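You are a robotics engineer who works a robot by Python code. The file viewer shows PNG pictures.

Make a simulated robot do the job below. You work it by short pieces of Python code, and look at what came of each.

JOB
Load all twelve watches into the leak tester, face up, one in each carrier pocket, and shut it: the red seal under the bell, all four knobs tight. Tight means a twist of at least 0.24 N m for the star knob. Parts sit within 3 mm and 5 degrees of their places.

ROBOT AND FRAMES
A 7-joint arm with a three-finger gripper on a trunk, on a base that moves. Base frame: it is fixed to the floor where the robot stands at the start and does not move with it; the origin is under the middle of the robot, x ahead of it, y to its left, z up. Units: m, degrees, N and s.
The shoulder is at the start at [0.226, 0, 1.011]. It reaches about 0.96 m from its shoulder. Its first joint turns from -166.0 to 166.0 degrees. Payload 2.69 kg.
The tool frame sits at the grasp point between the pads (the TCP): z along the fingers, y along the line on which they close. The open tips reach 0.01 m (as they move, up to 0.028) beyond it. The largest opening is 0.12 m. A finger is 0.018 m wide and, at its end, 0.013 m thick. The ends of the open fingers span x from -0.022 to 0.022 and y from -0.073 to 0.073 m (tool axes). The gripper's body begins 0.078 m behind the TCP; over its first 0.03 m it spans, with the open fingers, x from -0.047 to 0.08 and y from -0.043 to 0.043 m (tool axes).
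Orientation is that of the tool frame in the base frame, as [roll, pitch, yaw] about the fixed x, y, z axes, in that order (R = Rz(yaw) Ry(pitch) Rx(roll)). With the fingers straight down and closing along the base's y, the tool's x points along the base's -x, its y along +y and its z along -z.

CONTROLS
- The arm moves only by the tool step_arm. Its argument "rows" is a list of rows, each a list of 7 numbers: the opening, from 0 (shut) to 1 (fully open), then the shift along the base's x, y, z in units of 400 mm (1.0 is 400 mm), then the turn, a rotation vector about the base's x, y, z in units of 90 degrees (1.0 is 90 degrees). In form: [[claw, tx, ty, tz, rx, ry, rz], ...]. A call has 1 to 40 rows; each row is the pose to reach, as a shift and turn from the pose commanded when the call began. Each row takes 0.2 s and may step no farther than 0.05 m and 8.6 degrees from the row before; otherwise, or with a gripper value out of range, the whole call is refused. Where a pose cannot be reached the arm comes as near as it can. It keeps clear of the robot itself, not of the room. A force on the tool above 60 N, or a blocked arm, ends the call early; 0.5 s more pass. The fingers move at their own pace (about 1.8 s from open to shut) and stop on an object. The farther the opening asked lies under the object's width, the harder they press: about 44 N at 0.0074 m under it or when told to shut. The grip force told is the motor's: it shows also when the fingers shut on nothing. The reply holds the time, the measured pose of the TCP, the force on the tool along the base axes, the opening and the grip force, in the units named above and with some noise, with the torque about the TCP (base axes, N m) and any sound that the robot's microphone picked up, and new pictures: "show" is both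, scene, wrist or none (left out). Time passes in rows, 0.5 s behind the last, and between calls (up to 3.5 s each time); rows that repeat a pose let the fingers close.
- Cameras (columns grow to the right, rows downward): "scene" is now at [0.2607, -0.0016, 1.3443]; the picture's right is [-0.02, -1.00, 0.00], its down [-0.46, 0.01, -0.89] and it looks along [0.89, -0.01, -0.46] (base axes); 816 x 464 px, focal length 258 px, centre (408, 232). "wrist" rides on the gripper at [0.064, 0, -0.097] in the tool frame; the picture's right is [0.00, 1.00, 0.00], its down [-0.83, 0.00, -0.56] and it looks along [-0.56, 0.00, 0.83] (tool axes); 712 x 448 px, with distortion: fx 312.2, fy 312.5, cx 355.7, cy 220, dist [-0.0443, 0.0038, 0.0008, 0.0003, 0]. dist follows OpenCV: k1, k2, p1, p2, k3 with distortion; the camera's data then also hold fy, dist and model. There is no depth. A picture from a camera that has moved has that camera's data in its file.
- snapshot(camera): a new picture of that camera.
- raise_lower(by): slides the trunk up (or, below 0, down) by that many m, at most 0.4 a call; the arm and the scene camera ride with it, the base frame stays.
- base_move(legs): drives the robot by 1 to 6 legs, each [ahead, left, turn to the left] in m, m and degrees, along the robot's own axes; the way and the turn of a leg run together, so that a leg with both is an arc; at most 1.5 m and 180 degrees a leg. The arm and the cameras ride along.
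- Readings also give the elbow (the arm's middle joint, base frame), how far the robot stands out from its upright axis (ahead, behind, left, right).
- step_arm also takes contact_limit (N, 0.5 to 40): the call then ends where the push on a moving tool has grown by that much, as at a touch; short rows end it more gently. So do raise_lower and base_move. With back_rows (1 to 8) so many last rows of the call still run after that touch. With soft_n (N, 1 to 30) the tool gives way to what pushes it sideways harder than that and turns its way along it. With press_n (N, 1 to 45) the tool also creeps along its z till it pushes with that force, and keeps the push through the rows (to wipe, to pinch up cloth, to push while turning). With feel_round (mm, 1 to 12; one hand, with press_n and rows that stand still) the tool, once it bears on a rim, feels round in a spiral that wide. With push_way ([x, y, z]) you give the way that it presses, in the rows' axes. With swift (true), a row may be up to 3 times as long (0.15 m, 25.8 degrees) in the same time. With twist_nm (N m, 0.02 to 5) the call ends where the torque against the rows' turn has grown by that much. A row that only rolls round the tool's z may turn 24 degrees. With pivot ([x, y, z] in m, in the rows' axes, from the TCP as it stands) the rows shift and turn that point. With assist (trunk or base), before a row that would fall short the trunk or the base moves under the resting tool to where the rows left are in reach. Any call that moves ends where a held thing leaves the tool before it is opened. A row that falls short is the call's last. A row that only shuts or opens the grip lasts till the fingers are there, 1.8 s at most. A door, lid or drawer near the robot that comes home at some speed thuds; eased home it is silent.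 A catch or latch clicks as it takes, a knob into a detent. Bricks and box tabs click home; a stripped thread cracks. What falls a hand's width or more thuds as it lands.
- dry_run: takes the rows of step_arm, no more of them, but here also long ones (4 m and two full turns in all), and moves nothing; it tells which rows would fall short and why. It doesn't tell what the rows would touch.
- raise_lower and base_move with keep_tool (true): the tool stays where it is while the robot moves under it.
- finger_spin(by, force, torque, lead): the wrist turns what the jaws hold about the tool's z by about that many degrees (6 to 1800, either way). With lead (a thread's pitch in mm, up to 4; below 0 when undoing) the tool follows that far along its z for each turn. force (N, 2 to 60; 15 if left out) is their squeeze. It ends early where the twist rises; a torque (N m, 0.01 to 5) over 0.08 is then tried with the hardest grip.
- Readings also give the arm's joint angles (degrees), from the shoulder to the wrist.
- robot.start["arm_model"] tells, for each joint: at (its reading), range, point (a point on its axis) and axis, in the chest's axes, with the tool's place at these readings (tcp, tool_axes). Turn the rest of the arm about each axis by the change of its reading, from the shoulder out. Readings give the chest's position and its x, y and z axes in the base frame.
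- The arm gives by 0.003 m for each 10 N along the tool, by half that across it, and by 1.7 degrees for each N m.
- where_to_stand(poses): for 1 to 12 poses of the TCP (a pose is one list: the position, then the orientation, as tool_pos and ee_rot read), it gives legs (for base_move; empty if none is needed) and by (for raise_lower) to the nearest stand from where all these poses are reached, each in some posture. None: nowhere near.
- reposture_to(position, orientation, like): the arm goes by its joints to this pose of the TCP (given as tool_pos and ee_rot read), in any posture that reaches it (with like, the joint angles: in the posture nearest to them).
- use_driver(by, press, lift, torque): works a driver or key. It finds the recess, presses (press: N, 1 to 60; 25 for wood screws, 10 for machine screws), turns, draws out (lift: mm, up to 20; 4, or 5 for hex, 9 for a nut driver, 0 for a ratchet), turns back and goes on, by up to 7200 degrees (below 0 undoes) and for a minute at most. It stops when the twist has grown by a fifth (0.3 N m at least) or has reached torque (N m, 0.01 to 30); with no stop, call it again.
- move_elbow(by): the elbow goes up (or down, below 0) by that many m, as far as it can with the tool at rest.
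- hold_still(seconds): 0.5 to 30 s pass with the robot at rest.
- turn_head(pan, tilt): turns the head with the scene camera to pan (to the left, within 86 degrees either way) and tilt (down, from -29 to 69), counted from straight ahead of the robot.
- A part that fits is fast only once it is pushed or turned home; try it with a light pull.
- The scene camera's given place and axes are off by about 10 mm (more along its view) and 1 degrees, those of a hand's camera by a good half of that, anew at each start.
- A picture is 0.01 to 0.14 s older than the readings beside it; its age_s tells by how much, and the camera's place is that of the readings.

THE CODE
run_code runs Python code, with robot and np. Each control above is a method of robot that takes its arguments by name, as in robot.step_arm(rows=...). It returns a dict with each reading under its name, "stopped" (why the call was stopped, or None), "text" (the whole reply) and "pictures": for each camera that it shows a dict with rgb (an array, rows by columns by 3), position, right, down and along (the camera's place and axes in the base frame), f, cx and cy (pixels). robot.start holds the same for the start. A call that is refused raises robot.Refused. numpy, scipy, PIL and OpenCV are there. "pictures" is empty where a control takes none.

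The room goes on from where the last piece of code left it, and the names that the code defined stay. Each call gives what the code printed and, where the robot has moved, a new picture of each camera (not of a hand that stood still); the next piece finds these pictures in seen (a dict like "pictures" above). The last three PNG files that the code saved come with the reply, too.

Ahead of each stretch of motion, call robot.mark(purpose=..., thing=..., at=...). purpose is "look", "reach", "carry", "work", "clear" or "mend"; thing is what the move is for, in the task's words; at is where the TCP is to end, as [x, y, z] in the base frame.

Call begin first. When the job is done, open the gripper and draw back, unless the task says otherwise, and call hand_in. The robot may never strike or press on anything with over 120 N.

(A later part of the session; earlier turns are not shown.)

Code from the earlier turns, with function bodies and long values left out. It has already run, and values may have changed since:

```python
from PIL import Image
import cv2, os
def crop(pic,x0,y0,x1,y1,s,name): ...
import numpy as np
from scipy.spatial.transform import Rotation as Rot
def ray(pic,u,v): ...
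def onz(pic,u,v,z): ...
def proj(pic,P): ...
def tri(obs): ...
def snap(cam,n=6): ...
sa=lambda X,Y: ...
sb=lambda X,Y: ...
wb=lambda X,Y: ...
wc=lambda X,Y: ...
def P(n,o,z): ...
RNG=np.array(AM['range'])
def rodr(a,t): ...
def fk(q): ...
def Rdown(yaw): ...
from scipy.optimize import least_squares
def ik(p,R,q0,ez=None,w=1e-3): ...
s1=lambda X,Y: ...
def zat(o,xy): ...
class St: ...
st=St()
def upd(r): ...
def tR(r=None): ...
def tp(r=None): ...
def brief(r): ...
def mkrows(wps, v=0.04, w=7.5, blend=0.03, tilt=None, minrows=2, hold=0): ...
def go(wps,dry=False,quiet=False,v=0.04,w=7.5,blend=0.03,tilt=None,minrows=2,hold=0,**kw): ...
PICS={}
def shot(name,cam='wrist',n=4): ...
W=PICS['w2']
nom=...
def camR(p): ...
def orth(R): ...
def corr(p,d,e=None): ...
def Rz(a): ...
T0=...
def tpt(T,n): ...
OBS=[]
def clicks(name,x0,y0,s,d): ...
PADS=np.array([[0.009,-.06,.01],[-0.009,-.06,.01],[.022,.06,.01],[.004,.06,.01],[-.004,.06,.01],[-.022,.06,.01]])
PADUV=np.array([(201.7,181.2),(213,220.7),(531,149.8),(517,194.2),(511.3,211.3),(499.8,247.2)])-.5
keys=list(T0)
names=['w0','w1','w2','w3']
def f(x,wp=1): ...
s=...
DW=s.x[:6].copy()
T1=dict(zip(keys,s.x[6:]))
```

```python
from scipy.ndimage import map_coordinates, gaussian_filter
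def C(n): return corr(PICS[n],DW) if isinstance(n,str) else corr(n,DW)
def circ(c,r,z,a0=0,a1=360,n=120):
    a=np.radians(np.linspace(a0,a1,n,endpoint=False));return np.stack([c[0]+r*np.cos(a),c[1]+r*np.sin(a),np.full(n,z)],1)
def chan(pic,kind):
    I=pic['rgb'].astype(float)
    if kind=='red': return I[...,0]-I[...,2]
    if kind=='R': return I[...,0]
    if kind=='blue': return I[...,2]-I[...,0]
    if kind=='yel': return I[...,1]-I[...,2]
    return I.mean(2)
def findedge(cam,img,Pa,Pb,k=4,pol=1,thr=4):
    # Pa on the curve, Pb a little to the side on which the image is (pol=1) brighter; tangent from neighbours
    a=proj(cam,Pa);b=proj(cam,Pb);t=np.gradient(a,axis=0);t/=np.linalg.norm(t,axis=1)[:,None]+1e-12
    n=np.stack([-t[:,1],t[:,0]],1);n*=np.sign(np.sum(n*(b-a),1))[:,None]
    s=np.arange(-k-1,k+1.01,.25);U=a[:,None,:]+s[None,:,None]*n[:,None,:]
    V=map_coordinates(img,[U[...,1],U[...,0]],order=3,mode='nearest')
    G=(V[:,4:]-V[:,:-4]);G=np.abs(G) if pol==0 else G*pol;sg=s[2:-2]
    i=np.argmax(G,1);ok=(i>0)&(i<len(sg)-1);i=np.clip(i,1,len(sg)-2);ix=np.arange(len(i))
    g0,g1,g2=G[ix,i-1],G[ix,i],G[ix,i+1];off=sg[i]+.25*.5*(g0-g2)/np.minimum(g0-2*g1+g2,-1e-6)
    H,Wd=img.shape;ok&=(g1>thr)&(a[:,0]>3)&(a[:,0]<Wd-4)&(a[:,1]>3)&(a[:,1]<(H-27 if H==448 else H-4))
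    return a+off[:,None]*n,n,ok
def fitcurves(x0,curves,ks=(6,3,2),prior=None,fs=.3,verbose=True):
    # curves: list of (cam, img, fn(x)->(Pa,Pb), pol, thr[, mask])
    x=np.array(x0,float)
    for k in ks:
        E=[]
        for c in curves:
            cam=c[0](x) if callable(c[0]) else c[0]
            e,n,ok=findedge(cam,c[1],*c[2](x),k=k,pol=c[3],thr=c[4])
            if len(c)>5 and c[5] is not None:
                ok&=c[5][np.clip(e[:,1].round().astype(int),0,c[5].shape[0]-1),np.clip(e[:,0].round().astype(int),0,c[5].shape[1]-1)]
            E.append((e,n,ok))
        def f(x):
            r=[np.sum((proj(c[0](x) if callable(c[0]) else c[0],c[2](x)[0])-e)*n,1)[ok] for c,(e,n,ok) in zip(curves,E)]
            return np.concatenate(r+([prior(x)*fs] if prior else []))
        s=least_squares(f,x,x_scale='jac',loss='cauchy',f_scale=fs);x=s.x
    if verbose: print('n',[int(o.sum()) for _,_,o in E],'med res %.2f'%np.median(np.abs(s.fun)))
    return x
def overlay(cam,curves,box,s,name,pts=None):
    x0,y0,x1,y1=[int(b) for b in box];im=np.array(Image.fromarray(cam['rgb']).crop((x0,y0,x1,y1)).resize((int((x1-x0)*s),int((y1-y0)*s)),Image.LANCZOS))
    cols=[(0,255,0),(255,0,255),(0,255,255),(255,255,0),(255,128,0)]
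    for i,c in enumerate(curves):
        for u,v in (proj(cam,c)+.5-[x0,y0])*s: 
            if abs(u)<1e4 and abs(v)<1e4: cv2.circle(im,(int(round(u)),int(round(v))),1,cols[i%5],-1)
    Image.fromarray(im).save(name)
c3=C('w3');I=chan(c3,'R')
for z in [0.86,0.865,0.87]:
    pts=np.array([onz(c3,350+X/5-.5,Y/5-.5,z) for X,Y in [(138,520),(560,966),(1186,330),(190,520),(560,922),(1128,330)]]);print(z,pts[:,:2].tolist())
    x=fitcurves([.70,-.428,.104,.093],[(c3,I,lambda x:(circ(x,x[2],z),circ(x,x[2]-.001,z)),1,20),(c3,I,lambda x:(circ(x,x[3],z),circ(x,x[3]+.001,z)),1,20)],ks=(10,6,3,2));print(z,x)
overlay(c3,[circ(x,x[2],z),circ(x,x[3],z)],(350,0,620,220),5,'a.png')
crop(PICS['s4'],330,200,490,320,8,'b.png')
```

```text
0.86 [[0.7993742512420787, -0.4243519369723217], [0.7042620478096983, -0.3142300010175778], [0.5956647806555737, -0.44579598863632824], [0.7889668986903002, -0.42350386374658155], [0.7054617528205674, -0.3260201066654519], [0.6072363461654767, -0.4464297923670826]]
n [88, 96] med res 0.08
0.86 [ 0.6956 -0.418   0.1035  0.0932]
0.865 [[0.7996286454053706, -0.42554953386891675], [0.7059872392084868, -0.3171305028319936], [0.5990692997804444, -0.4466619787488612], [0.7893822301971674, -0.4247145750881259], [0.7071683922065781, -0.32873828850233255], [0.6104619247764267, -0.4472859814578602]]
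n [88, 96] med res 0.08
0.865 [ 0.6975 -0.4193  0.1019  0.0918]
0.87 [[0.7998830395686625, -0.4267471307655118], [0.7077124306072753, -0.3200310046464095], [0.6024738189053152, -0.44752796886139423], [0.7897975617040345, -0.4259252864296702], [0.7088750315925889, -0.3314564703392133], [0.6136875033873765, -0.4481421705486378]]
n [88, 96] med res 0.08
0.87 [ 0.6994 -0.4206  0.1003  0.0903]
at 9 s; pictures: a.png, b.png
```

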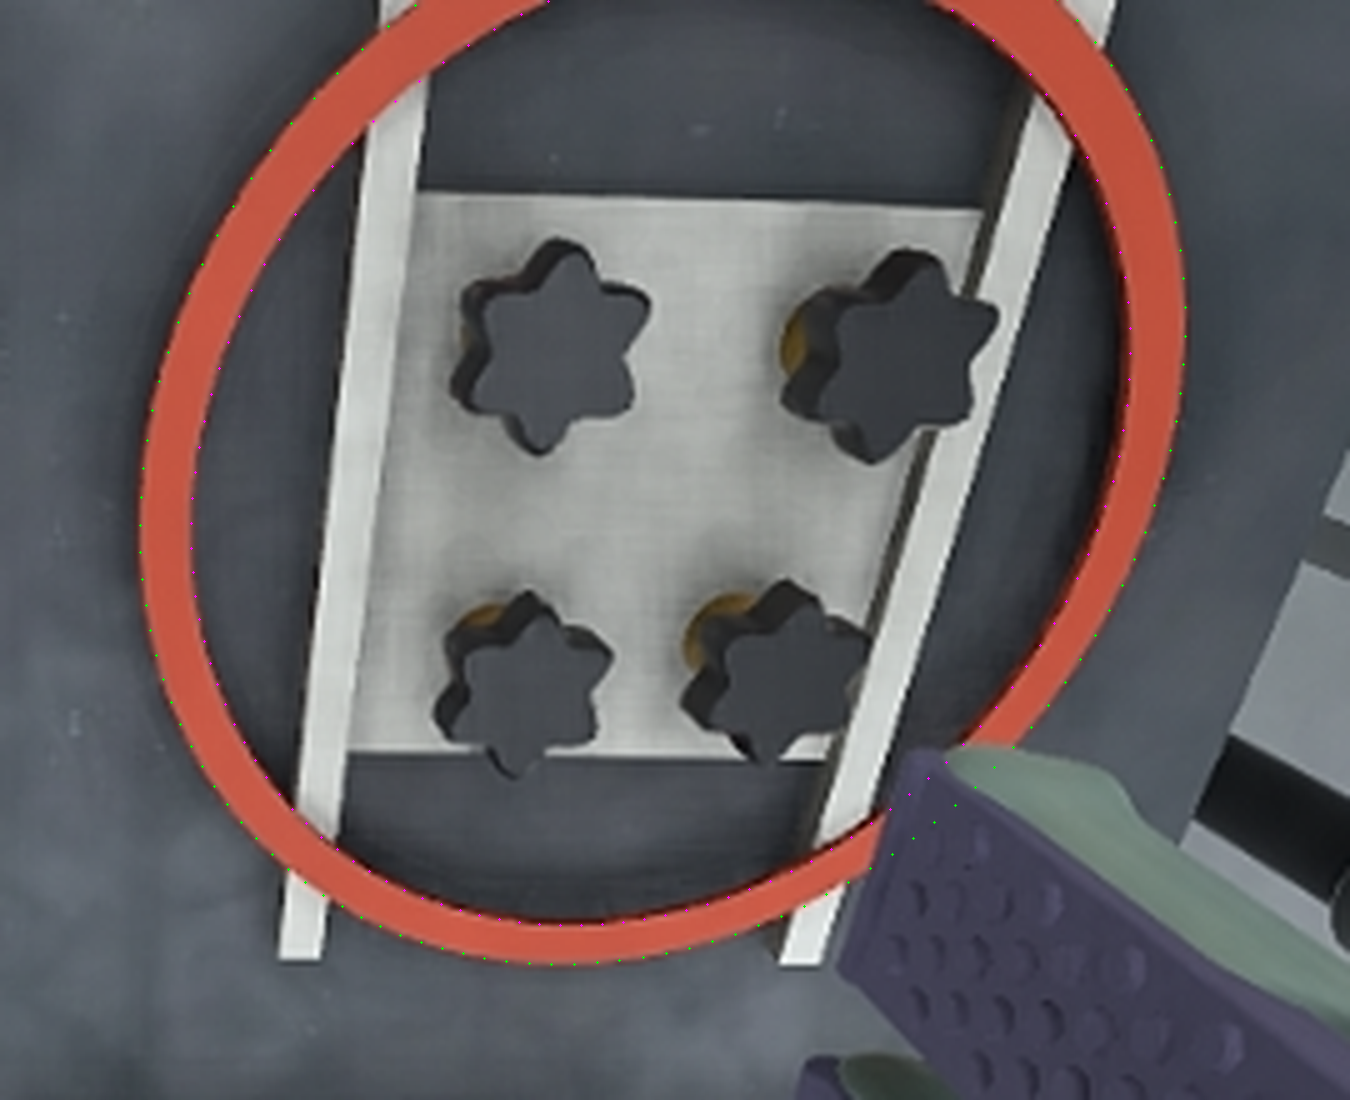

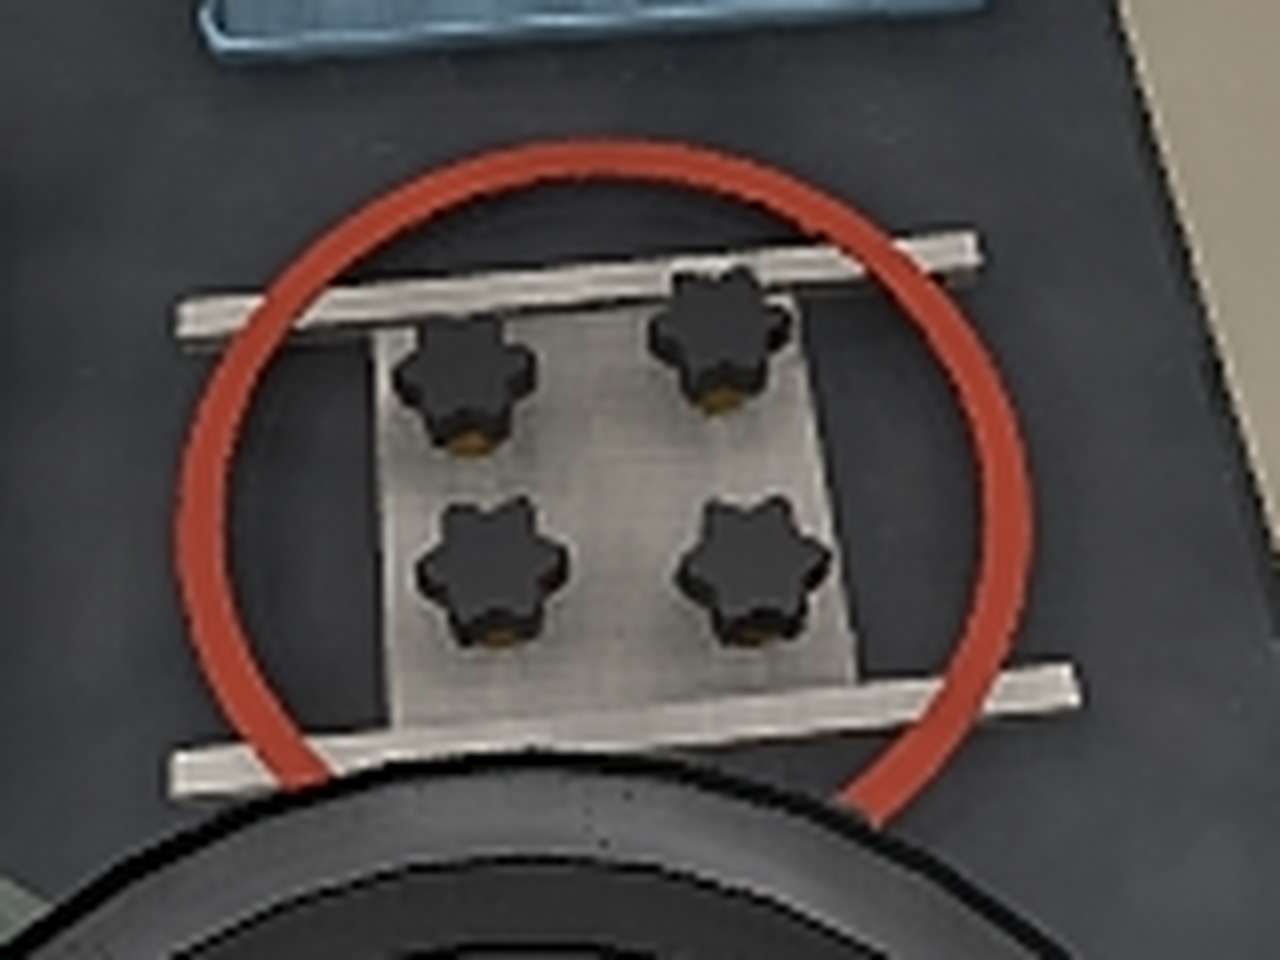

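```python
c2=C('w2');T=T1
cur=[(c,chan(c,'g'),(lambda x,a0=a0,a1=a1:(circ(x,x[2],x[3],a0,a1,50),circ(x,x[2]+sg*.001,x[3],a0,a1,50))),1,6) for c,a0,a1,sg in []]
def mk(a0,a1,sg,zi): return lambda x:(circ(x,x[2],x[zi],a0,a1,50),circ(x,x[2]+sg*.001,x[zi],a0,a1,50))
cur=[(c2,chan(c2,'g'),mk(120,210,-1,3),1,6),(c2,chan(c2,'g'),mk(120,210,1,4),1,6),(c2,chan(c2,'g'),mk(-20,50,1,3),1,3),(c3,chan(c3,'g'),mk(-150,-30,-1,3),1,6),(c3,chan(c3,'g'),mk(-150,-30,1,4),1,6)]
x=fitcurves([T['cx'],T['cy'],.09,.893,.888],cur,ks=(4,3,2),prior=lambda x:np.array([(x[4]-.888)/.0005]));print(x)
overlay(c2,[circ(x,x[2],x[3]),circ(x,x[2],x[4])],(0,0,330,230),4,'a.png')
p=PICS['s3'];crop(p,330,0,500,170,6,'b.png')
for uv in [(480,15),(465,36),(357,30),(357,52),(378,60),(428,60),(378,5),(430,5),(392,153),(425,153)]:
    o,d=ray(p,*uv);Pq=o+d*(0.566-o[0])/d[0];print(uv,p['tR'].T@(Pq-p['tp']))
```

```text
n [38, 38, 49, 50, 49] med res 0.22
[ 0.7324 -0.1292  0.0908  0.8922  0.8857]
(480, 15) [ 0.0878 -0.0044 -0.1172]
(465, 36) [ 0.0744 -0.0033 -0.0985]
(357, 30) [-0.0477  0.0067 -0.1121]
(357, 52) [-0.0512  0.007  -0.0914]
(378, 60) [-0.0283  0.005  -0.0812]
(428, 60) [ 0.0321  0.     -0.0764]
(378, 5) [-0.0232  0.0048 -0.1318]
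(430, 5) [ 0.0308  0.0003 -0.1289]
(392, 153) [-0.0194  0.0038  0.0589]
(425, 153) [ 0.0363 -0.0008  0.0674]
at 9 s; pictures: a.png, b.png
```

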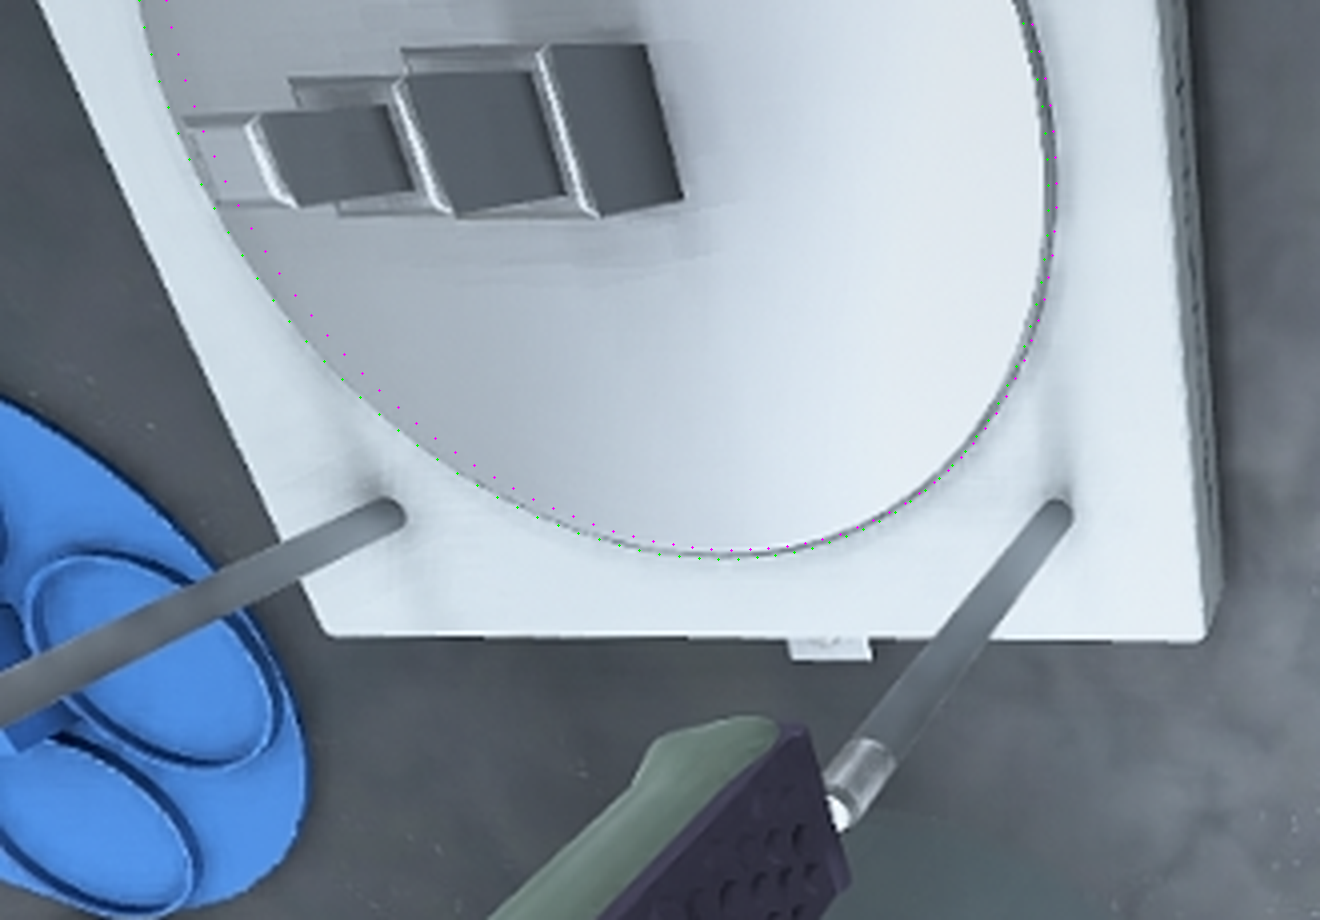

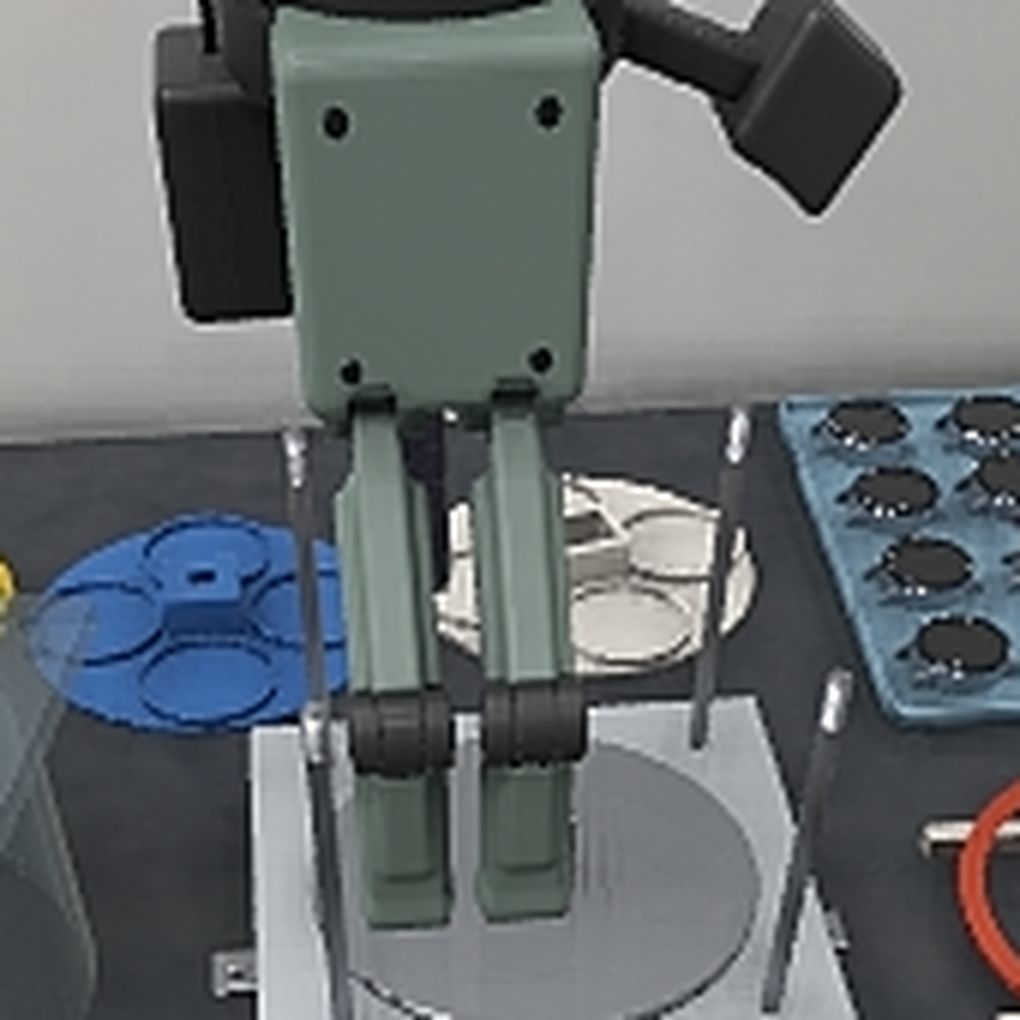

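```python
phi=4.6
gp=np.array([0.6975,-0.4193])+0.097*np.array([np.cos(np.radians(phi)),np.sin(np.radians(phi))]);print(gp)
robot.mark(purpose='reach',thing='red seal',at=[*gp,0.888])
r=go([[*gp,0.955,phi+90,0.03]],hold=2)
p=shot('w4');shot('s5','scene');print(p['tR'].T@(p['position']-p['tp']))
crop(p,200,60,520,330,4,'a.png')
```

```text
[ 0.7942 -0.4115]
t 10.9 pos [0.7964, -0.4119, 0.9564] rot [179.9, 0.0, -85.4] yaw 94.6 F [2.0, -0.3, -0.7] T [0.0, -0.03, 0.0] gap 0.0304 gf 0.1 
  q [-65.6, 109.8, 69.6, 131.9, 61.8, 91.1, 14.8] elbow [0.6483, -0.0844, 1.1684] stopped None
  extra {'mean force': [-0.61, -0.32, -0.19], "joints allow a turn about the tool's z of": [160.0, -50.0]}
[ 0.0638  0.0017 -0.0951]
at 11 s; pictures: scene, wrist, a.png
```

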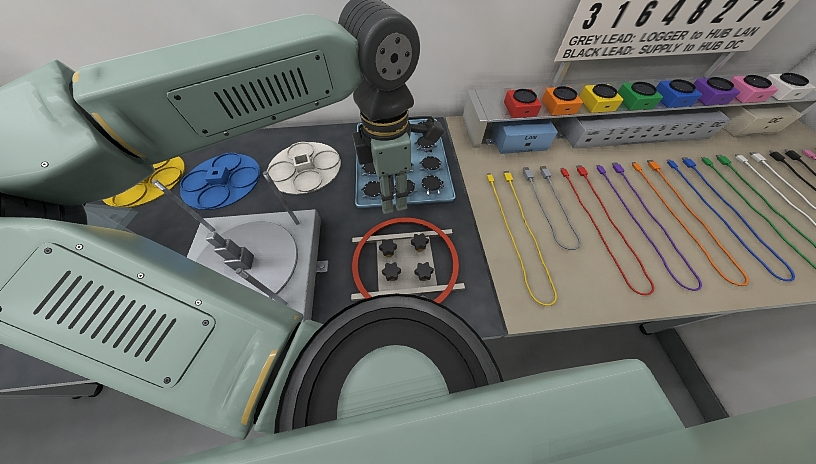

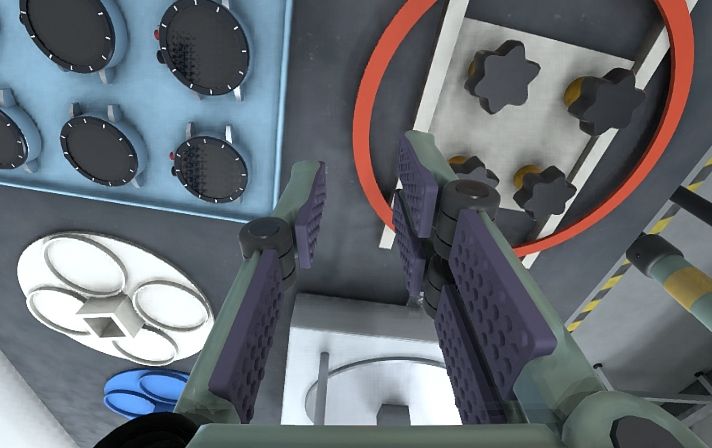

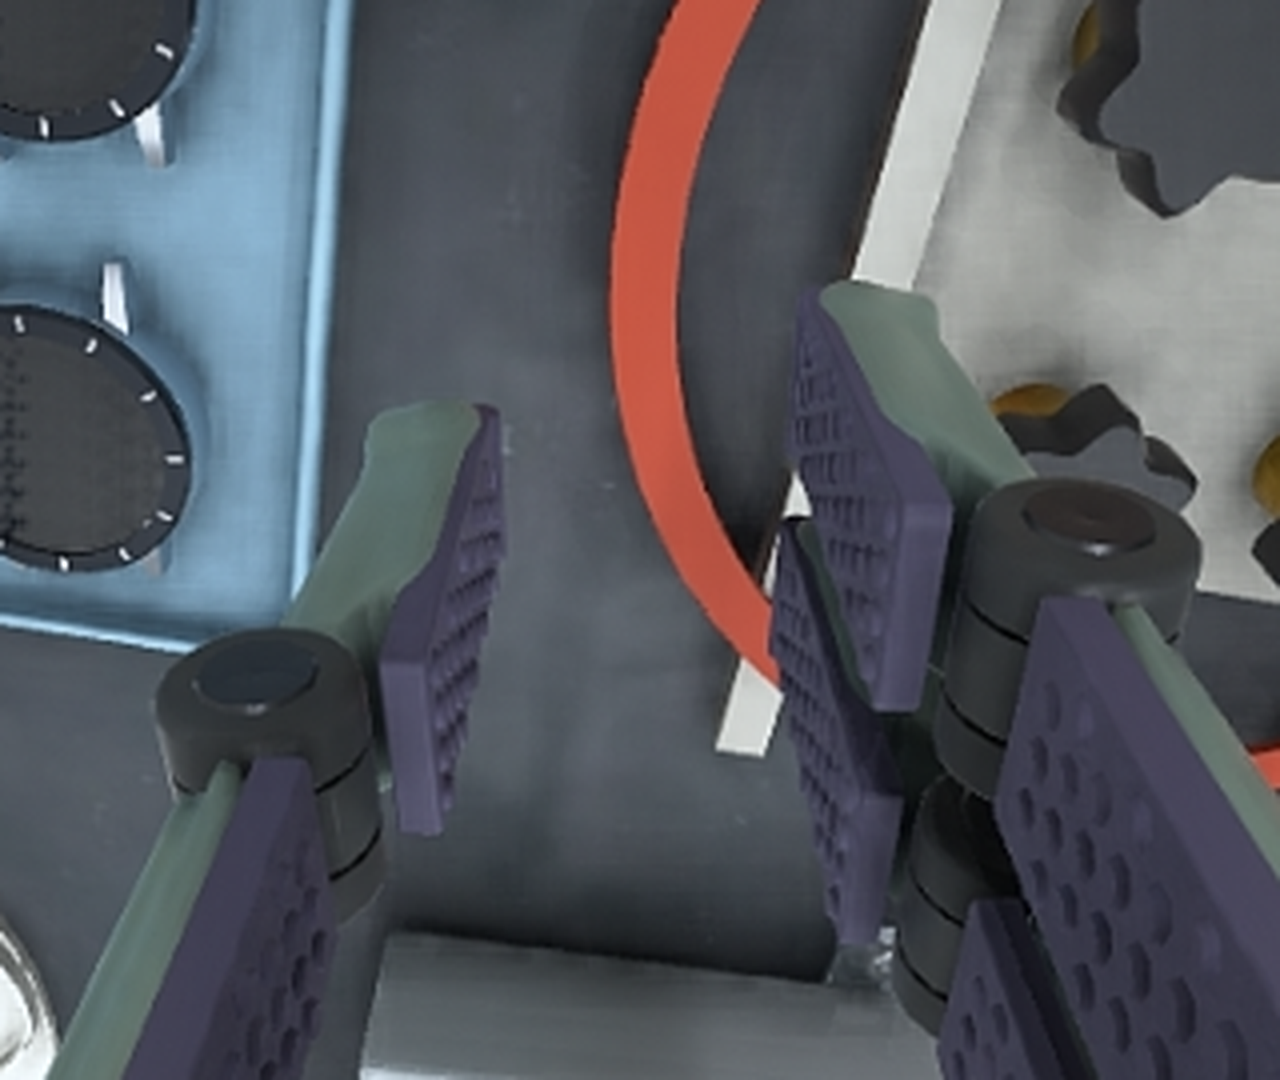

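```python
for y in [130,150,180,230,270]: print(y,end=' ');go([[*gp,0.955,y,0.03]],dry=True)
c4=C('w4')
def ringcur(c,mask=None):
    I=chan(c,'R');return [(c,I,lambda x:(circ(x,x[2],x[4]),circ(x,x[2]-.001,x[4])),1,20,mask),(c,I,lambda x:(circ(x,x[3],x[4]),circ(x,x[3]+.001,x[4])),1,20,mask)]
x=fitcurves([.6975,-.4193,.102,.092,.865],ringcur(c3)+ringcur(c4),ks=(6,4,2));print(x);RING=x
for c in (c3,c4):
    print(fitcurves(x,ringcur(c),ks=(3,2),prior=lambda y:np.array([(y[2]-x[2])/1e-5])))
# finger tips at this gap
cn=corr(nom,DW)
def tipz(uv,y):
    o,d=ray(cn,*uv);return o+d*(y-o[1])/d[1]
def tipx(uv,xx):
    o,d=ray(cn,*uv);return o+d*(xx-o[0])/d[0]
cc=lambda X,Y:(200+X/4-.5,60+Y/4-.5)
print(tipx(cc(499,405),.009),tipx(cc(507,545),-.009),tipx(cc(801,290),.022),tipx(cc(779,520),-.004))
def armpts(q=None,r=None):
    r=r or st.r;q=r['joint angles'] if q is None else q
    Rc=np.array(r['chest axes']).T;p,R,pts,ax=fk(np.array(q));return pts@Rc.T+r['chest position'],Rc@p+r['chest position']
RODS=np.array([tpt(T1,'rtop_'+k) for k in ['FR','FL','BR','BL']])
def segd(P,a,b): t=np.clip(np.dot(P-a,b-a)/np.dot(b-a,b-a),0,1);return np.linalg.norm(P-a-t*(b-a))
def clear(q=None):
    pts,_=armpts(q);u=pts[1]+(pts[2]-pts[1])/0.108*0.36
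    return np.round([min(segd(Pq,pts[1],u) for Pq in RODS),min(segd(Pq,u,pts[5]) for Pq in RODS)],3)
print(armpts(),clear())
```

```text
130 7 rows; dry: every row is in reach
150 9 rows; dry: every row is in reach
180 13 rows; dry: every row is in reach
230 20 rows; dry: every row is in reach
270 25 rows; dry: every row is in reach
n [89, 97, 69, 73] med res 0.18
[ 0.6959 -0.4181  0.1027  0.0926  0.8616]
n [88, 96] med res 0.08
[ 0.6966 -0.4186  0.1027  0.0925  0.8624]
n [69, 73] med res 0.09
[ 0.6958 -0.4179  0.1027  0.0926  0.8615]
[ 0.009  -0.0153  0.0284] [-0.009  -0.0153  0.0304] [0.022  0.0153 0.027 ] [-0.004   0.0151  0.0275]
(array([[ 0.4762, -0.3736,  1.1346],
       [ 0.4762, -0.3736,  1.0346],
       [ 0.5187, -0.2813,  1.0712],
       [ 0.6461, -0.0836,  1.1681],
       [ 0.7139, -0.1815,  1.1868],
       [ 0.7957, -0.4121,  1.1912],
       [ 0.7956, -0.412 ,  1.1212]]), array([ 0.7954, -0.4119,  0.9558])) [0.117 0.139]
at 11 s; pictures: scene, wrist
```

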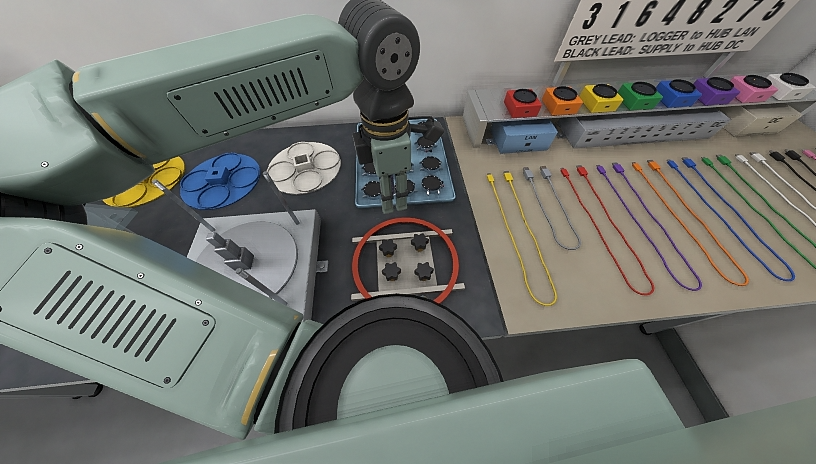

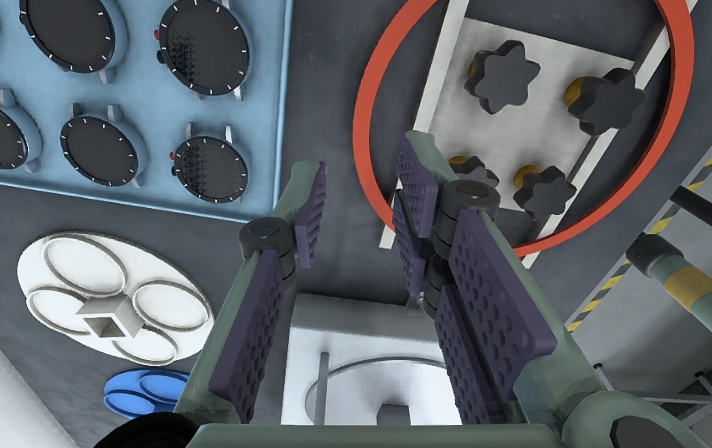

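```python
def simq(q,poses,Wt=None,sub=4):
    q=np.array(q,float);out=[]
    for (p,R) in poses:
        for it in range(8):
            a,b,pts,ax=fk(q);e=np.r_[p-a,Rot.from_matrix(R@b.T).as_rotvec()]
            if np.abs(e).max()<1e-5: break
            J=np.r_[np.cross(ax,a-pts).T,ax.T];Wi=np.eye(7) if Wt is None else np.diag(Wt)
            dq=Wi@J.T@np.linalg.solve(J@Wi@J.T+1e-6*np.eye(6),e);q=np.clip(q+np.degrees(dq),RNG[:,0],RNG[:,1])
        out.append(q.copy())
    return np.array(out)
def linposes(qa,qb,n=30):
    a,Ra,_,_=fk(qa);b,Rb,_,_=fk(qb);rv=Rot.from_matrix(Rb@Ra.T).as_rotvec()
    return [(a+(b-a)*t,Rot.from_rotvec(rv*t).as_matrix()@Ra) for t in np.linspace(0,1,n)]
for a,b in [('w1','w2'),('w3','w4')]:
    qa,qb=PICS[a]['q'],PICS[b]['q'];print(simq(qa,linposes(qa,qb))[-1].round(1),qb)
```

```text
[-61.9 124.   61.7 113.5  47.2  97.9  31.1] [-57.6 117.7  59.  113.5  51.1 103.5  26.2]
[-65.8 110.2  69.7 131.9  61.6  90.7  15. ] [-65.6 109.8  69.6 131.9  61.8  91.1  14.8]
at 11 s; pictures: none, as the robot has not moved
```

```python
def predict(wps,q=None,r=None,show=True):
    r=r or st.r;Rc=np.array(r['chest axes']).T;pc=np.array(r['chest position'])
    q=np.array(r['joint angles'] if q is None else q,float);cur=np.r_[tp(),st.yaw];res=[]
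    for w in wps:
        w=np.array(w[:4],float);n=int(max(np.linalg.norm(w[:3]-cur[:3])/.015,abs(w[3]-cur[3])/5,2))
        poses=[(Rc.T@((cur+(w-cur)*t)[:3]-pc),Rc.T@Rdown((cur+(w-cur)*t)[3])) for t in np.linspace(0,1,n+1)[1:]]
        Q=simq(q,poses);q=Q[-1];cl=np.min([clear(x) for x in Q],0);cur=w;res.append((q,cl))
        if show: print(w.round(3),q.round(0),'clear',cl,'elbow',armpts(q)[0][3].round(3))
    return res
_=predict([[.793,-.41,.885,94.6],[.793,-.41,1.07,94.6],[.83,-.123,1.07,94.6],[.83,-.123,.92,94.6],[.83,-.123,1.05,94.6],[1.02,-.22,1.0,110],[1.02,-.22,.89,110],[1.02,-.22,1.08,110],[.733,-.13,1.08,85],[.733,-.13,.94,85],[.733,-.13,1.06,85],[.9,-.39,1.06,85],[.9,-.39,.885,85],[.9,-.39,1.06,85],[1.11,-.55,.95,85],[1.11,-.55,.885,85]])
```

```text
[ 0.793 -0.41   0.885 94.6  ] [-65. 106.  80. 137.  72.  85.  13.] clear [0.106 0.112] elbow [ 0.654 -0.077  1.14 ]
[ 0.793 -0.41   1.07  94.6  ] [-66. 116.  57. 121.  50. 102.  18.] clear [0.109 0.119] elbow [ 0.633 -0.1    1.211]
[ 0.83  -0.123  1.07  94.6  ] [-88. 104.  60. 101.  68. 115.  63.] clear [0.135 0.153] elbow [ 0.521 -0.031  1.141]
[ 0.83  -0.123  0.92  94.6  ] [-92.  92.  73. 114.  81. 105.  61.] clear [0.169 0.079] elbow [ 0.499 -0.013  1.058]
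[ 0.83  -0.123  1.05  94.6  ] [-89. 103.  62. 104.  69. 114.  63.] clear [0.169 0.089] elbow [ 0.518 -0.027  1.13 ]
[  1.02  -0.22   1.   110.  ] [-57. 105.  77.  79.  77. 105.  44.] clear [0.084 0.106] elbow [ 0.693 -0.102  1.135]
[  1.02  -0.22   0.89 110.  ] [-60.  97.  84.  87.  84.  97.  42.] clear [0.055 0.055] elbow [ 0.688 -0.084  1.08 ]
[  1.02  -0.22   1.08 110.  ] [-54. 111.  74.  70.  74. 111.  48.] clear [0.063 0.063] elbow [ 0.7   -0.127  1.175]
[ 0.733 -0.13   1.08  85.   ] [-103.  105.   53.  114.   59.  115.   72.] clear [0.103 0.14 ] elbow [ 0.428 -0.033  1.146]
[ 0.733 -0.13   0.94  85.   ] [-107.   93.   67.  128.   73.  106.   71.] clear [0.206 0.129] elbow [ 0.406 -0.02   1.066]
[ 0.733 -0.13   1.06  85.   ] [-104.  103.   55.  116.   61.  114.   72.] clear [0.206 0.139] elbow [ 0.425 -0.03   1.135]
[ 0.9  -0.39  1.06 85.  ] [-60. 120.  72. 104.  56.  98.  43.] clear [0.137 0.195] elbow [ 0.66  -0.128  1.227]
[ 0.9   -0.39   0.885 85.   ] [-59. 110.  88. 118.  71.  82.  37.] clear [0.103 0.117] elbow [ 0.682 -0.104  1.159]
[ 0.9  -0.39  1.06 85.  ] [-60. 121.  72. 104.  56.  98.  43.] clear [0.107 0.128] elbow [ 0.66  -0.128  1.227]
[ 1.11 -0.55  0.95 85.  ] [-12. 108.  98.  53.  71.  95.  54.] clear [0.119 0.144] elbow [ 0.819 -0.339  1.143]
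[ 1.11  -0.55   0.885 85.   ] [-14. 104. 100.  58.  73.  89.  51.] clear [0.119 0.12 ] elbow [ 0.826 -0.326  1.115]
at 11 s; pictures: none, as the robot has not moved
```

```python
x=fitcurves(RING,ringcur(c4),ks=(3,2),prior=lambda y:np.array([(y[2]-RING[2])/1e-5]))
I=chan(c4,'red')
y=fitcurves([0.859],[(c4,I,lambda y:(circ(x,x[3],y[0],150,200,40),circ(x,x[3]+.001,y[0],150,200,40)),1,3)],ks=(4,3));print(x,y)
overlay(c4,[circ(x,x[3],x[4],n=200),circ(x,x[3],y[0],n=200)],(560,0,712,240),5,'a.png')
```

```text
n [69, 73] med res 0.09
n [40] med res 0.08
[ 0.6958 -0.4179  0.1027  0.0926  0.8615] [0.8615]
at 11 s; pictures: a.png
```

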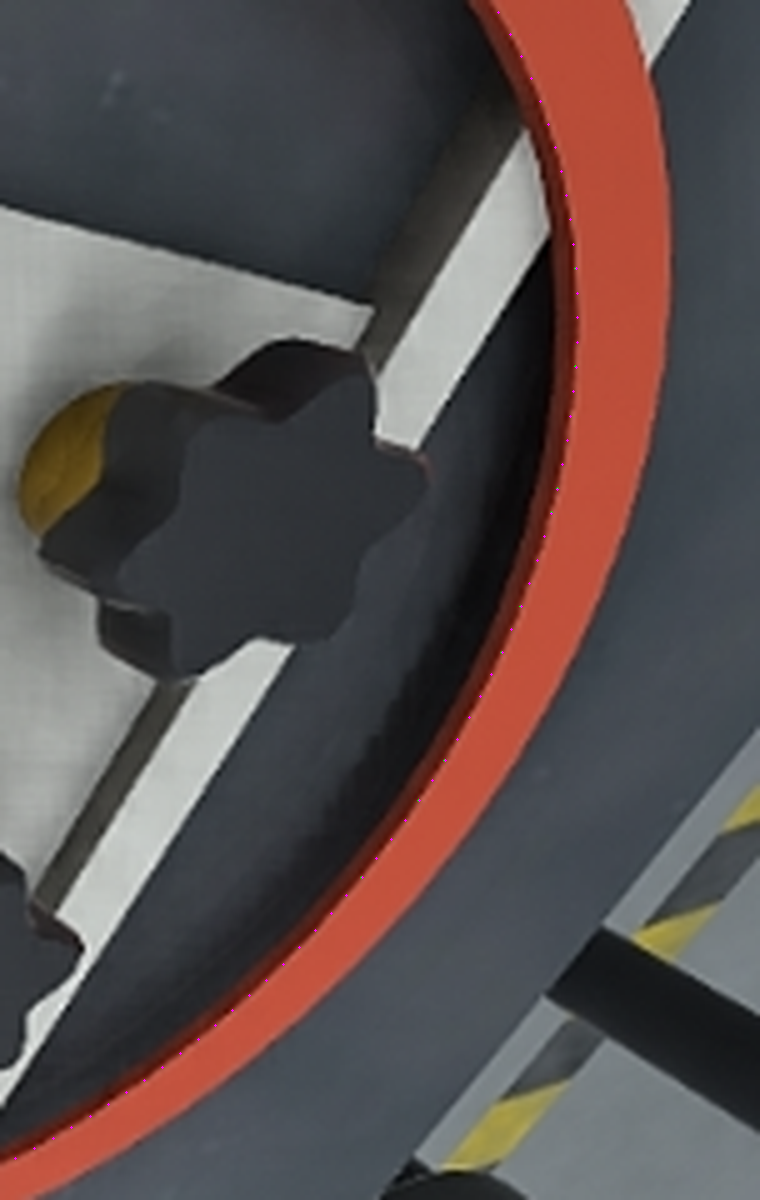

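```python
rc=np.array([.6958,-.418]);u=np.array([np.cos(np.radians(phi)),np.sin(np.radians(phi))]);gp=rc+0.0963*u
for X,Y in [(930,0),(853,275),(717,750)]:
    b=onz(c4,*cc(X,Y),.858);print(b,Rdown(phi+90).T@(b-[*gp,0.885]))
r=go([[*gp,0.905,phi+90,0.022],[*gp,0.8855,phi+90,0.022]],v=0.025,blend=0.01,hold=1)
p=shot('w5');print(p['tR'].T@(p['position']-p['tp']))
c=C('w5');x=fitcurves(RING,ringcur(c),ks=(8,4,2),prior=lambda y:np.array([(y[2]-RING[2])/1e-5,(y[3]-RING[3])/1e-5]));print(x)
crop(p,230,60,490,330,4,'a.png')
```

```text
[ 0.7575 -0.4552  0.858 ] [0.0421 0.0378 0.027 ]
[ 0.761  -0.4158  0.858 ] [0.003  0.0311 0.027 ]
[ 0.7697 -0.3202  0.858 ] [-0.0915  0.0148  0.027 ]
t 12.7 pos [0.7902, -0.4113, 0.8858] rot [-179.8, 0.1, -85.2] yaw 94.8 F [-0.5, 0.2, 0.4] T [0.01, 0.01, -0.04] gap 0.0216 gf 0.2 
  q [-65.4, 106.1, 79.6, 137.5, 71.8, 85.0, 12.2] elbow [0.6501, -0.0759, 1.1408] stopped None
  extra {"joints allow a turn about the tool's z of": [160.0, -100.0]}
[ 0.0632  0.0001 -0.0943]
n [42, 46] med res 0.12
[ 0.6966 -0.4185  0.1027  0.0926  0.8608]
at 13 s; pictures: scene, wrist, a.png
```

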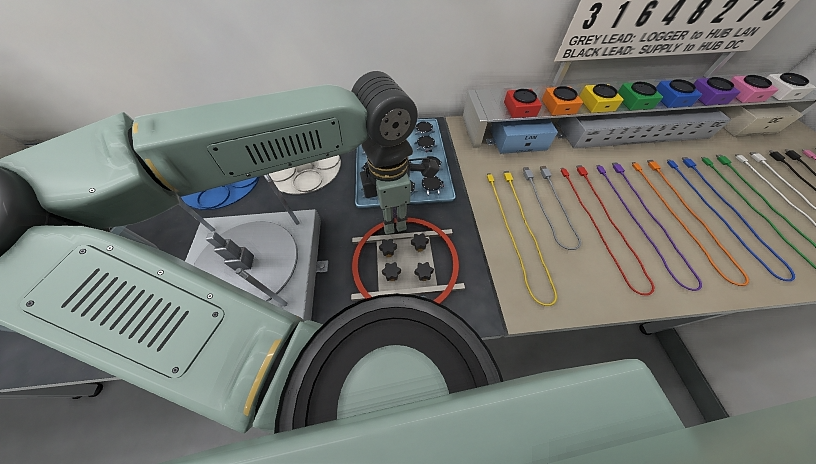

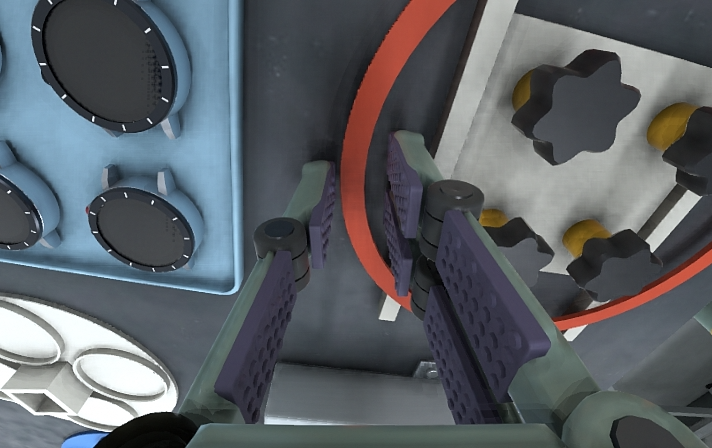

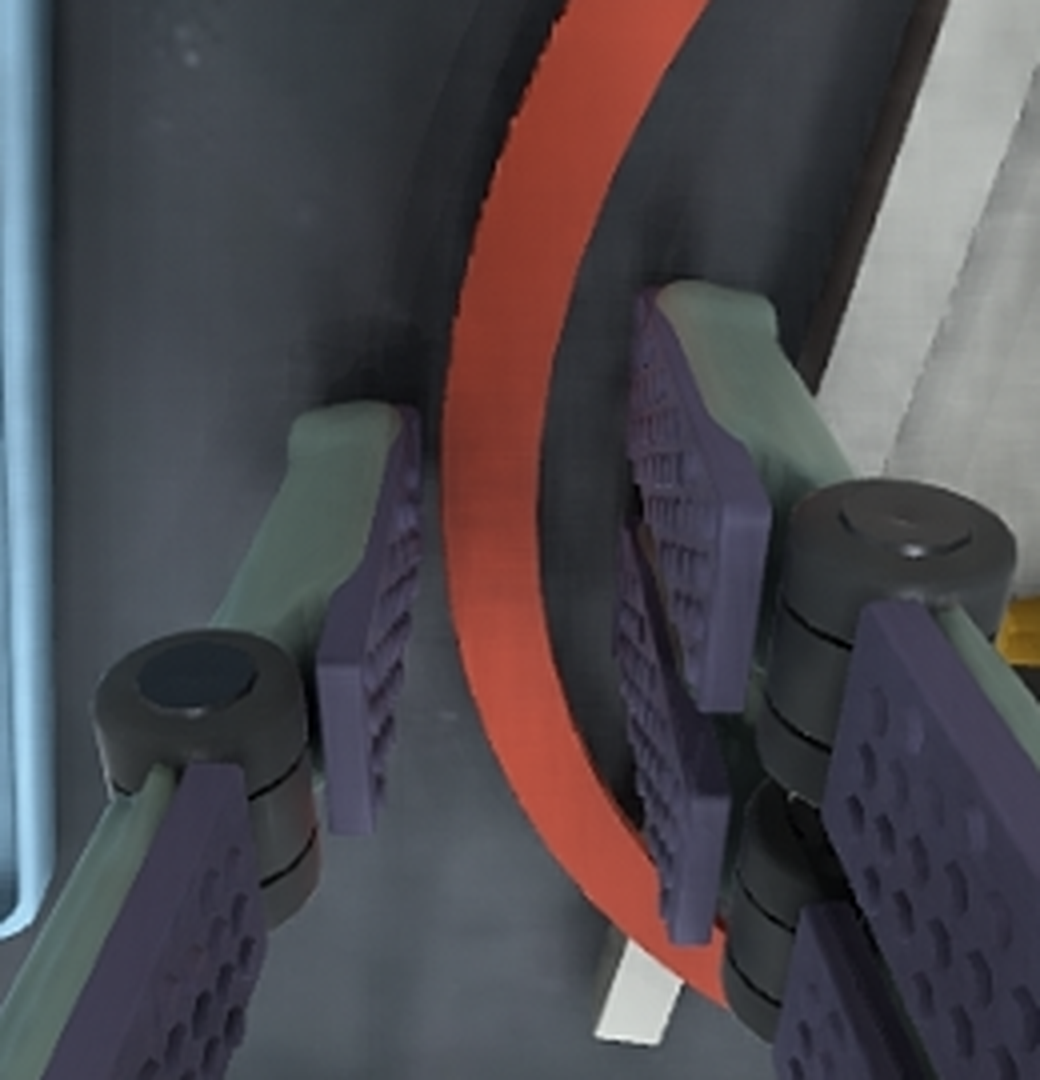

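```python
RN=orth(camR(nom));PN=nom['position']
def toolpose(p):
    R=orth(camR(p))@RN.T;return np.array(p['position'])-R@PN,R
t,R=toolpose(PICS['w5']);q=R.T@(np.r_[x[:2],x[4]]-t);print(t,q)
dy=q[1]-0.0963;tgt=tp()+R@[0,dy,0];print(tgt)
r=go([[*tgt,st.yaw,0.0]],minrows=2,hold=3)
robot.mark(purpose='carry',thing='red seal',at=[0.83,-0.123,0.922])
r=go([[tgt[0],tgt[1],0.93,st.yaw,0.0]],v=0.015)
p=shot('w6');shot('s6','scene')
```

```text
[ 0.7903 -0.4105  0.8841] [0.0004 0.0941 0.0229]
[ 0.7924 -0.4111  0.8858]
t 13.8 pos [0.7919, -0.4104, 0.886] rot [179.6, -0.5, -85.3] yaw 94.7 F [0.6, 0.2, 1.0] T [0.01, -0.01, 0.01] gap 0.0116 gf 43.8 
  q [-65.3, 105.8, 79.7, 136.9, 71.4, 85.1, 12.8] elbow [0.6516, -0.0768, 1.1358] stopped None
  extra {'mean force': [0.28, -0.31, 0.18], "joints allow a turn about the tool's z of": [160.0, -190.0]}
t 15.2 pos [0.7923, -0.4115, 0.9287] rot [-179.6, 0.1, -85.3] yaw 94.7 F [0.3, -0.8, -0.5] T [0.05, -0.02, -0.07] gap 0.0116 gf 44.5 
  q [-66.0, 108.4, 72.7, 134.6, 65.3, 88.7, 13.8] elbow [0.6468, -0.0796, 1.1609] stopped None
  extra {"joints allow a turn about the tool's z of": [160.0, -60.0]}
at 15 s; pictures: scene, wrist
```

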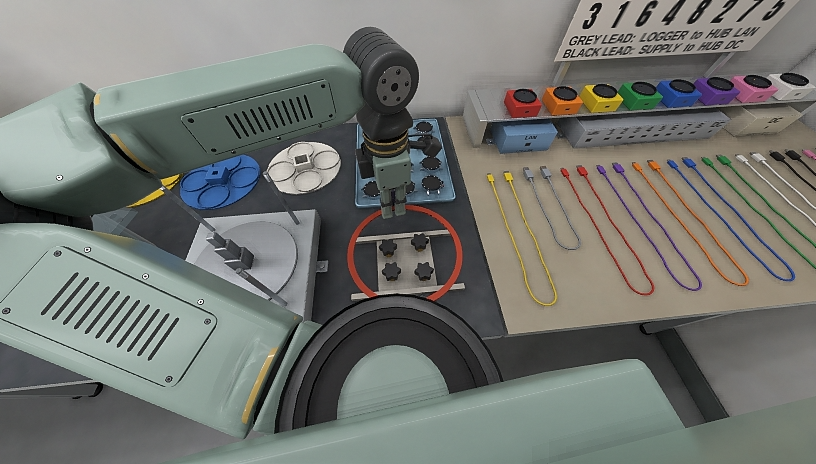

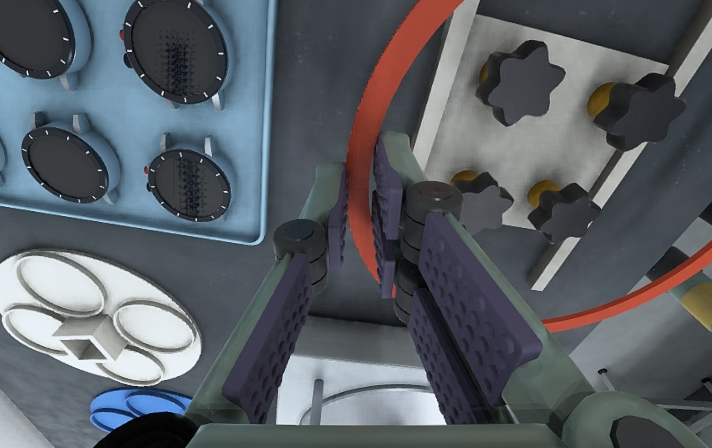

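```python
def yawof(R,near):
    y=np.degrees(np.arctan2(-R[0,1],R[1,1]));return near+(y-near+180)%360-180
def sync(p=None):
    p=p or robot.snapshot(camera='wrist')['pictures']['wrist']
    st.cp,st.cR=toolpose(p);st.cyaw=yawof(st.cR,st.yaw)
def mkrows(wps,v=0.04,w=7.5,blend=0.03,tilt=None,minrows=2,hold=0):
    p0=st.cp;R0=st.cR;y0=st.cyaw
    W=np.array([[*p0,y0,st.g]]+[list(x) for x in wps],float)
    seg=np.maximum(np.linalg.norm(np.diff(W[:,:3],axis=0),axis=1)/v,np.abs(np.diff(W[:,3]))/w);seg=np.maximum(seg,1e-3)
    s=np.r_[0,np.cumsum(seg)];N=600;ss=np.linspace(0,s[-1],N)
    D=np.stack([np.interp(ss,s,W[:,k]) for k in range(5)],1)
    h=int(min(blend/v/s[-1]*N,N/4))
    if h>1 and len(wps)>1:
        pad=np.r_[2*D[0]-D[h:0:-1],D,2*D[-1]-D[-2:-h-2:-1]];k=np.bartlett(2*h+3)[1:-1];k/=k.sum()
        D=np.stack([np.convolve(pad[:,j],k,'valid') for j in range(5)],1)
    n=max(minrows,int(np.ceil(s[-1]+1.5))) if s[-1]>.5 else minrows;ra=min(1.5,n/2)
    tt=np.linspace(0,n,2001);vel=np.minimum(1,np.minimum(tt,n-tt)/ra);u=np.cumsum(vel);u/=u[-1]
    # tilt is a rotation vector in degrees in the tool's axes
    t0=Rot.from_matrix(Rdown(y0).T@R0).as_rotvec();t1=np.radians(np.zeros(3) if tilt is None else np.array(tilt,float))
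    rows=[]
    for i in range(1,n+1):
        ui=np.interp(i,tt,u);x=np.array([np.interp(ui*s[-1],ss,D[:,k]) for k in range(5)])
        Ri=Rdown(x[3])@Rot.from_rotvec(t0+(t1-t0)*ui).as_matrix()
        g=x[4] if s[-1]>.01 else W[-1,4]
        rows.append([float(np.clip(g/0.12,0,1)),*((x[:3]-p0)/0.4),*(Rot.from_matrix(Ri@R0.T).as_rotvec(degrees=True)/90)])
    rows+= [rows[-1]]*hold
    return [[float(a) for a in r_] for r_ in rows],x[:3],Ri
def go(wps,dry=False,quiet=False,v=0.04,w=7.5,blend=0.03,tilt=None,minrows=2,hold=0,**kw):
    rows,pe,Re=mkrows(wps,v,w,blend,tilt,minrows,hold)
    d=robot.dry_run(rows=rows)['text']
    if dry or 'every row' not in d:
        print(len(rows),'rows; dry:',d)
        if not dry: raise RuntimeError('not in reach')
        return
    r=robot.step_arm(rows=rows,**kw); st.g=wps[-1][4]
    if r['stopped'] is None: st.yaw=wps[-1][3]
    upd(r)
    if r['stopped'] is None and not any(k in kw for k in('press_n','soft_n')): st.cp,st.cR,st.cyaw=pe,Re,wps[-1][3]
    else: sync()
    if not quiet: brief(r)
    return r
def err(p):
    t,R=toolpose(p);print('cam-derived minus commanded: mm',((t-st.cp)*1000).round(1),'deg',Rot.from_matrix(R@st.cR.T).as_rotvec(degrees=True).round(2))
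sync(PICS['w6']);print(st.cp,np.array([0.8186,-0.4405,1.088])+[-0.0258,0.0295,-0.1591],Rot.from_matrix(Rdown(st.cyaw).T@st.cR).as_rotvec(degrees=True),st.cyaw)
def intool(p): 
    q=dict(corr(nom,DW));q['rgb']=p['rgb'];return q
def tcirc(x,r,dz=0,a0=0,a1=360,n=240):
    Rm=Rot.from_rotvec([x[3],x[4],0]).as_matrix();return circ([0,0],r,dz,a0,a1,n)@Rm.T+x[:3]
def ringtool(p,x0):
    c=intool(p);I=chan(c,'red')
    cur=[(c,I,lambda x:(tcirc(x,.1027),tcirc(x,.1017)),1,20),(c,chan(c,'R'),lambda x:(tcirc(x,.0926),tcirc(x,.0936)),1,20)]
    return c,fitcurves(x0,cur,ks=(12,8,4,2))
c,xr=ringtool(PICS['w6'],[0,.0963,.023,0,0]);print(xr[:3],np.degrees(xr[3:]))
overlay(c,[tcirc(xr,.1027),tcirc(xr,.0926)],(300,0,712,350),3,'a.png')
```

```text
[ 0.7928 -0.411   0.9304] [ 0.7928 -0.411   0.9289] [ 0.2872 -0.0014 -0.    ] 94.7519990280955
n [79, 73] med res 0.14
[0.0001 0.096  0.0231] [ 0.5686 -0.1077]
at 15 s; pictures: a.png
```

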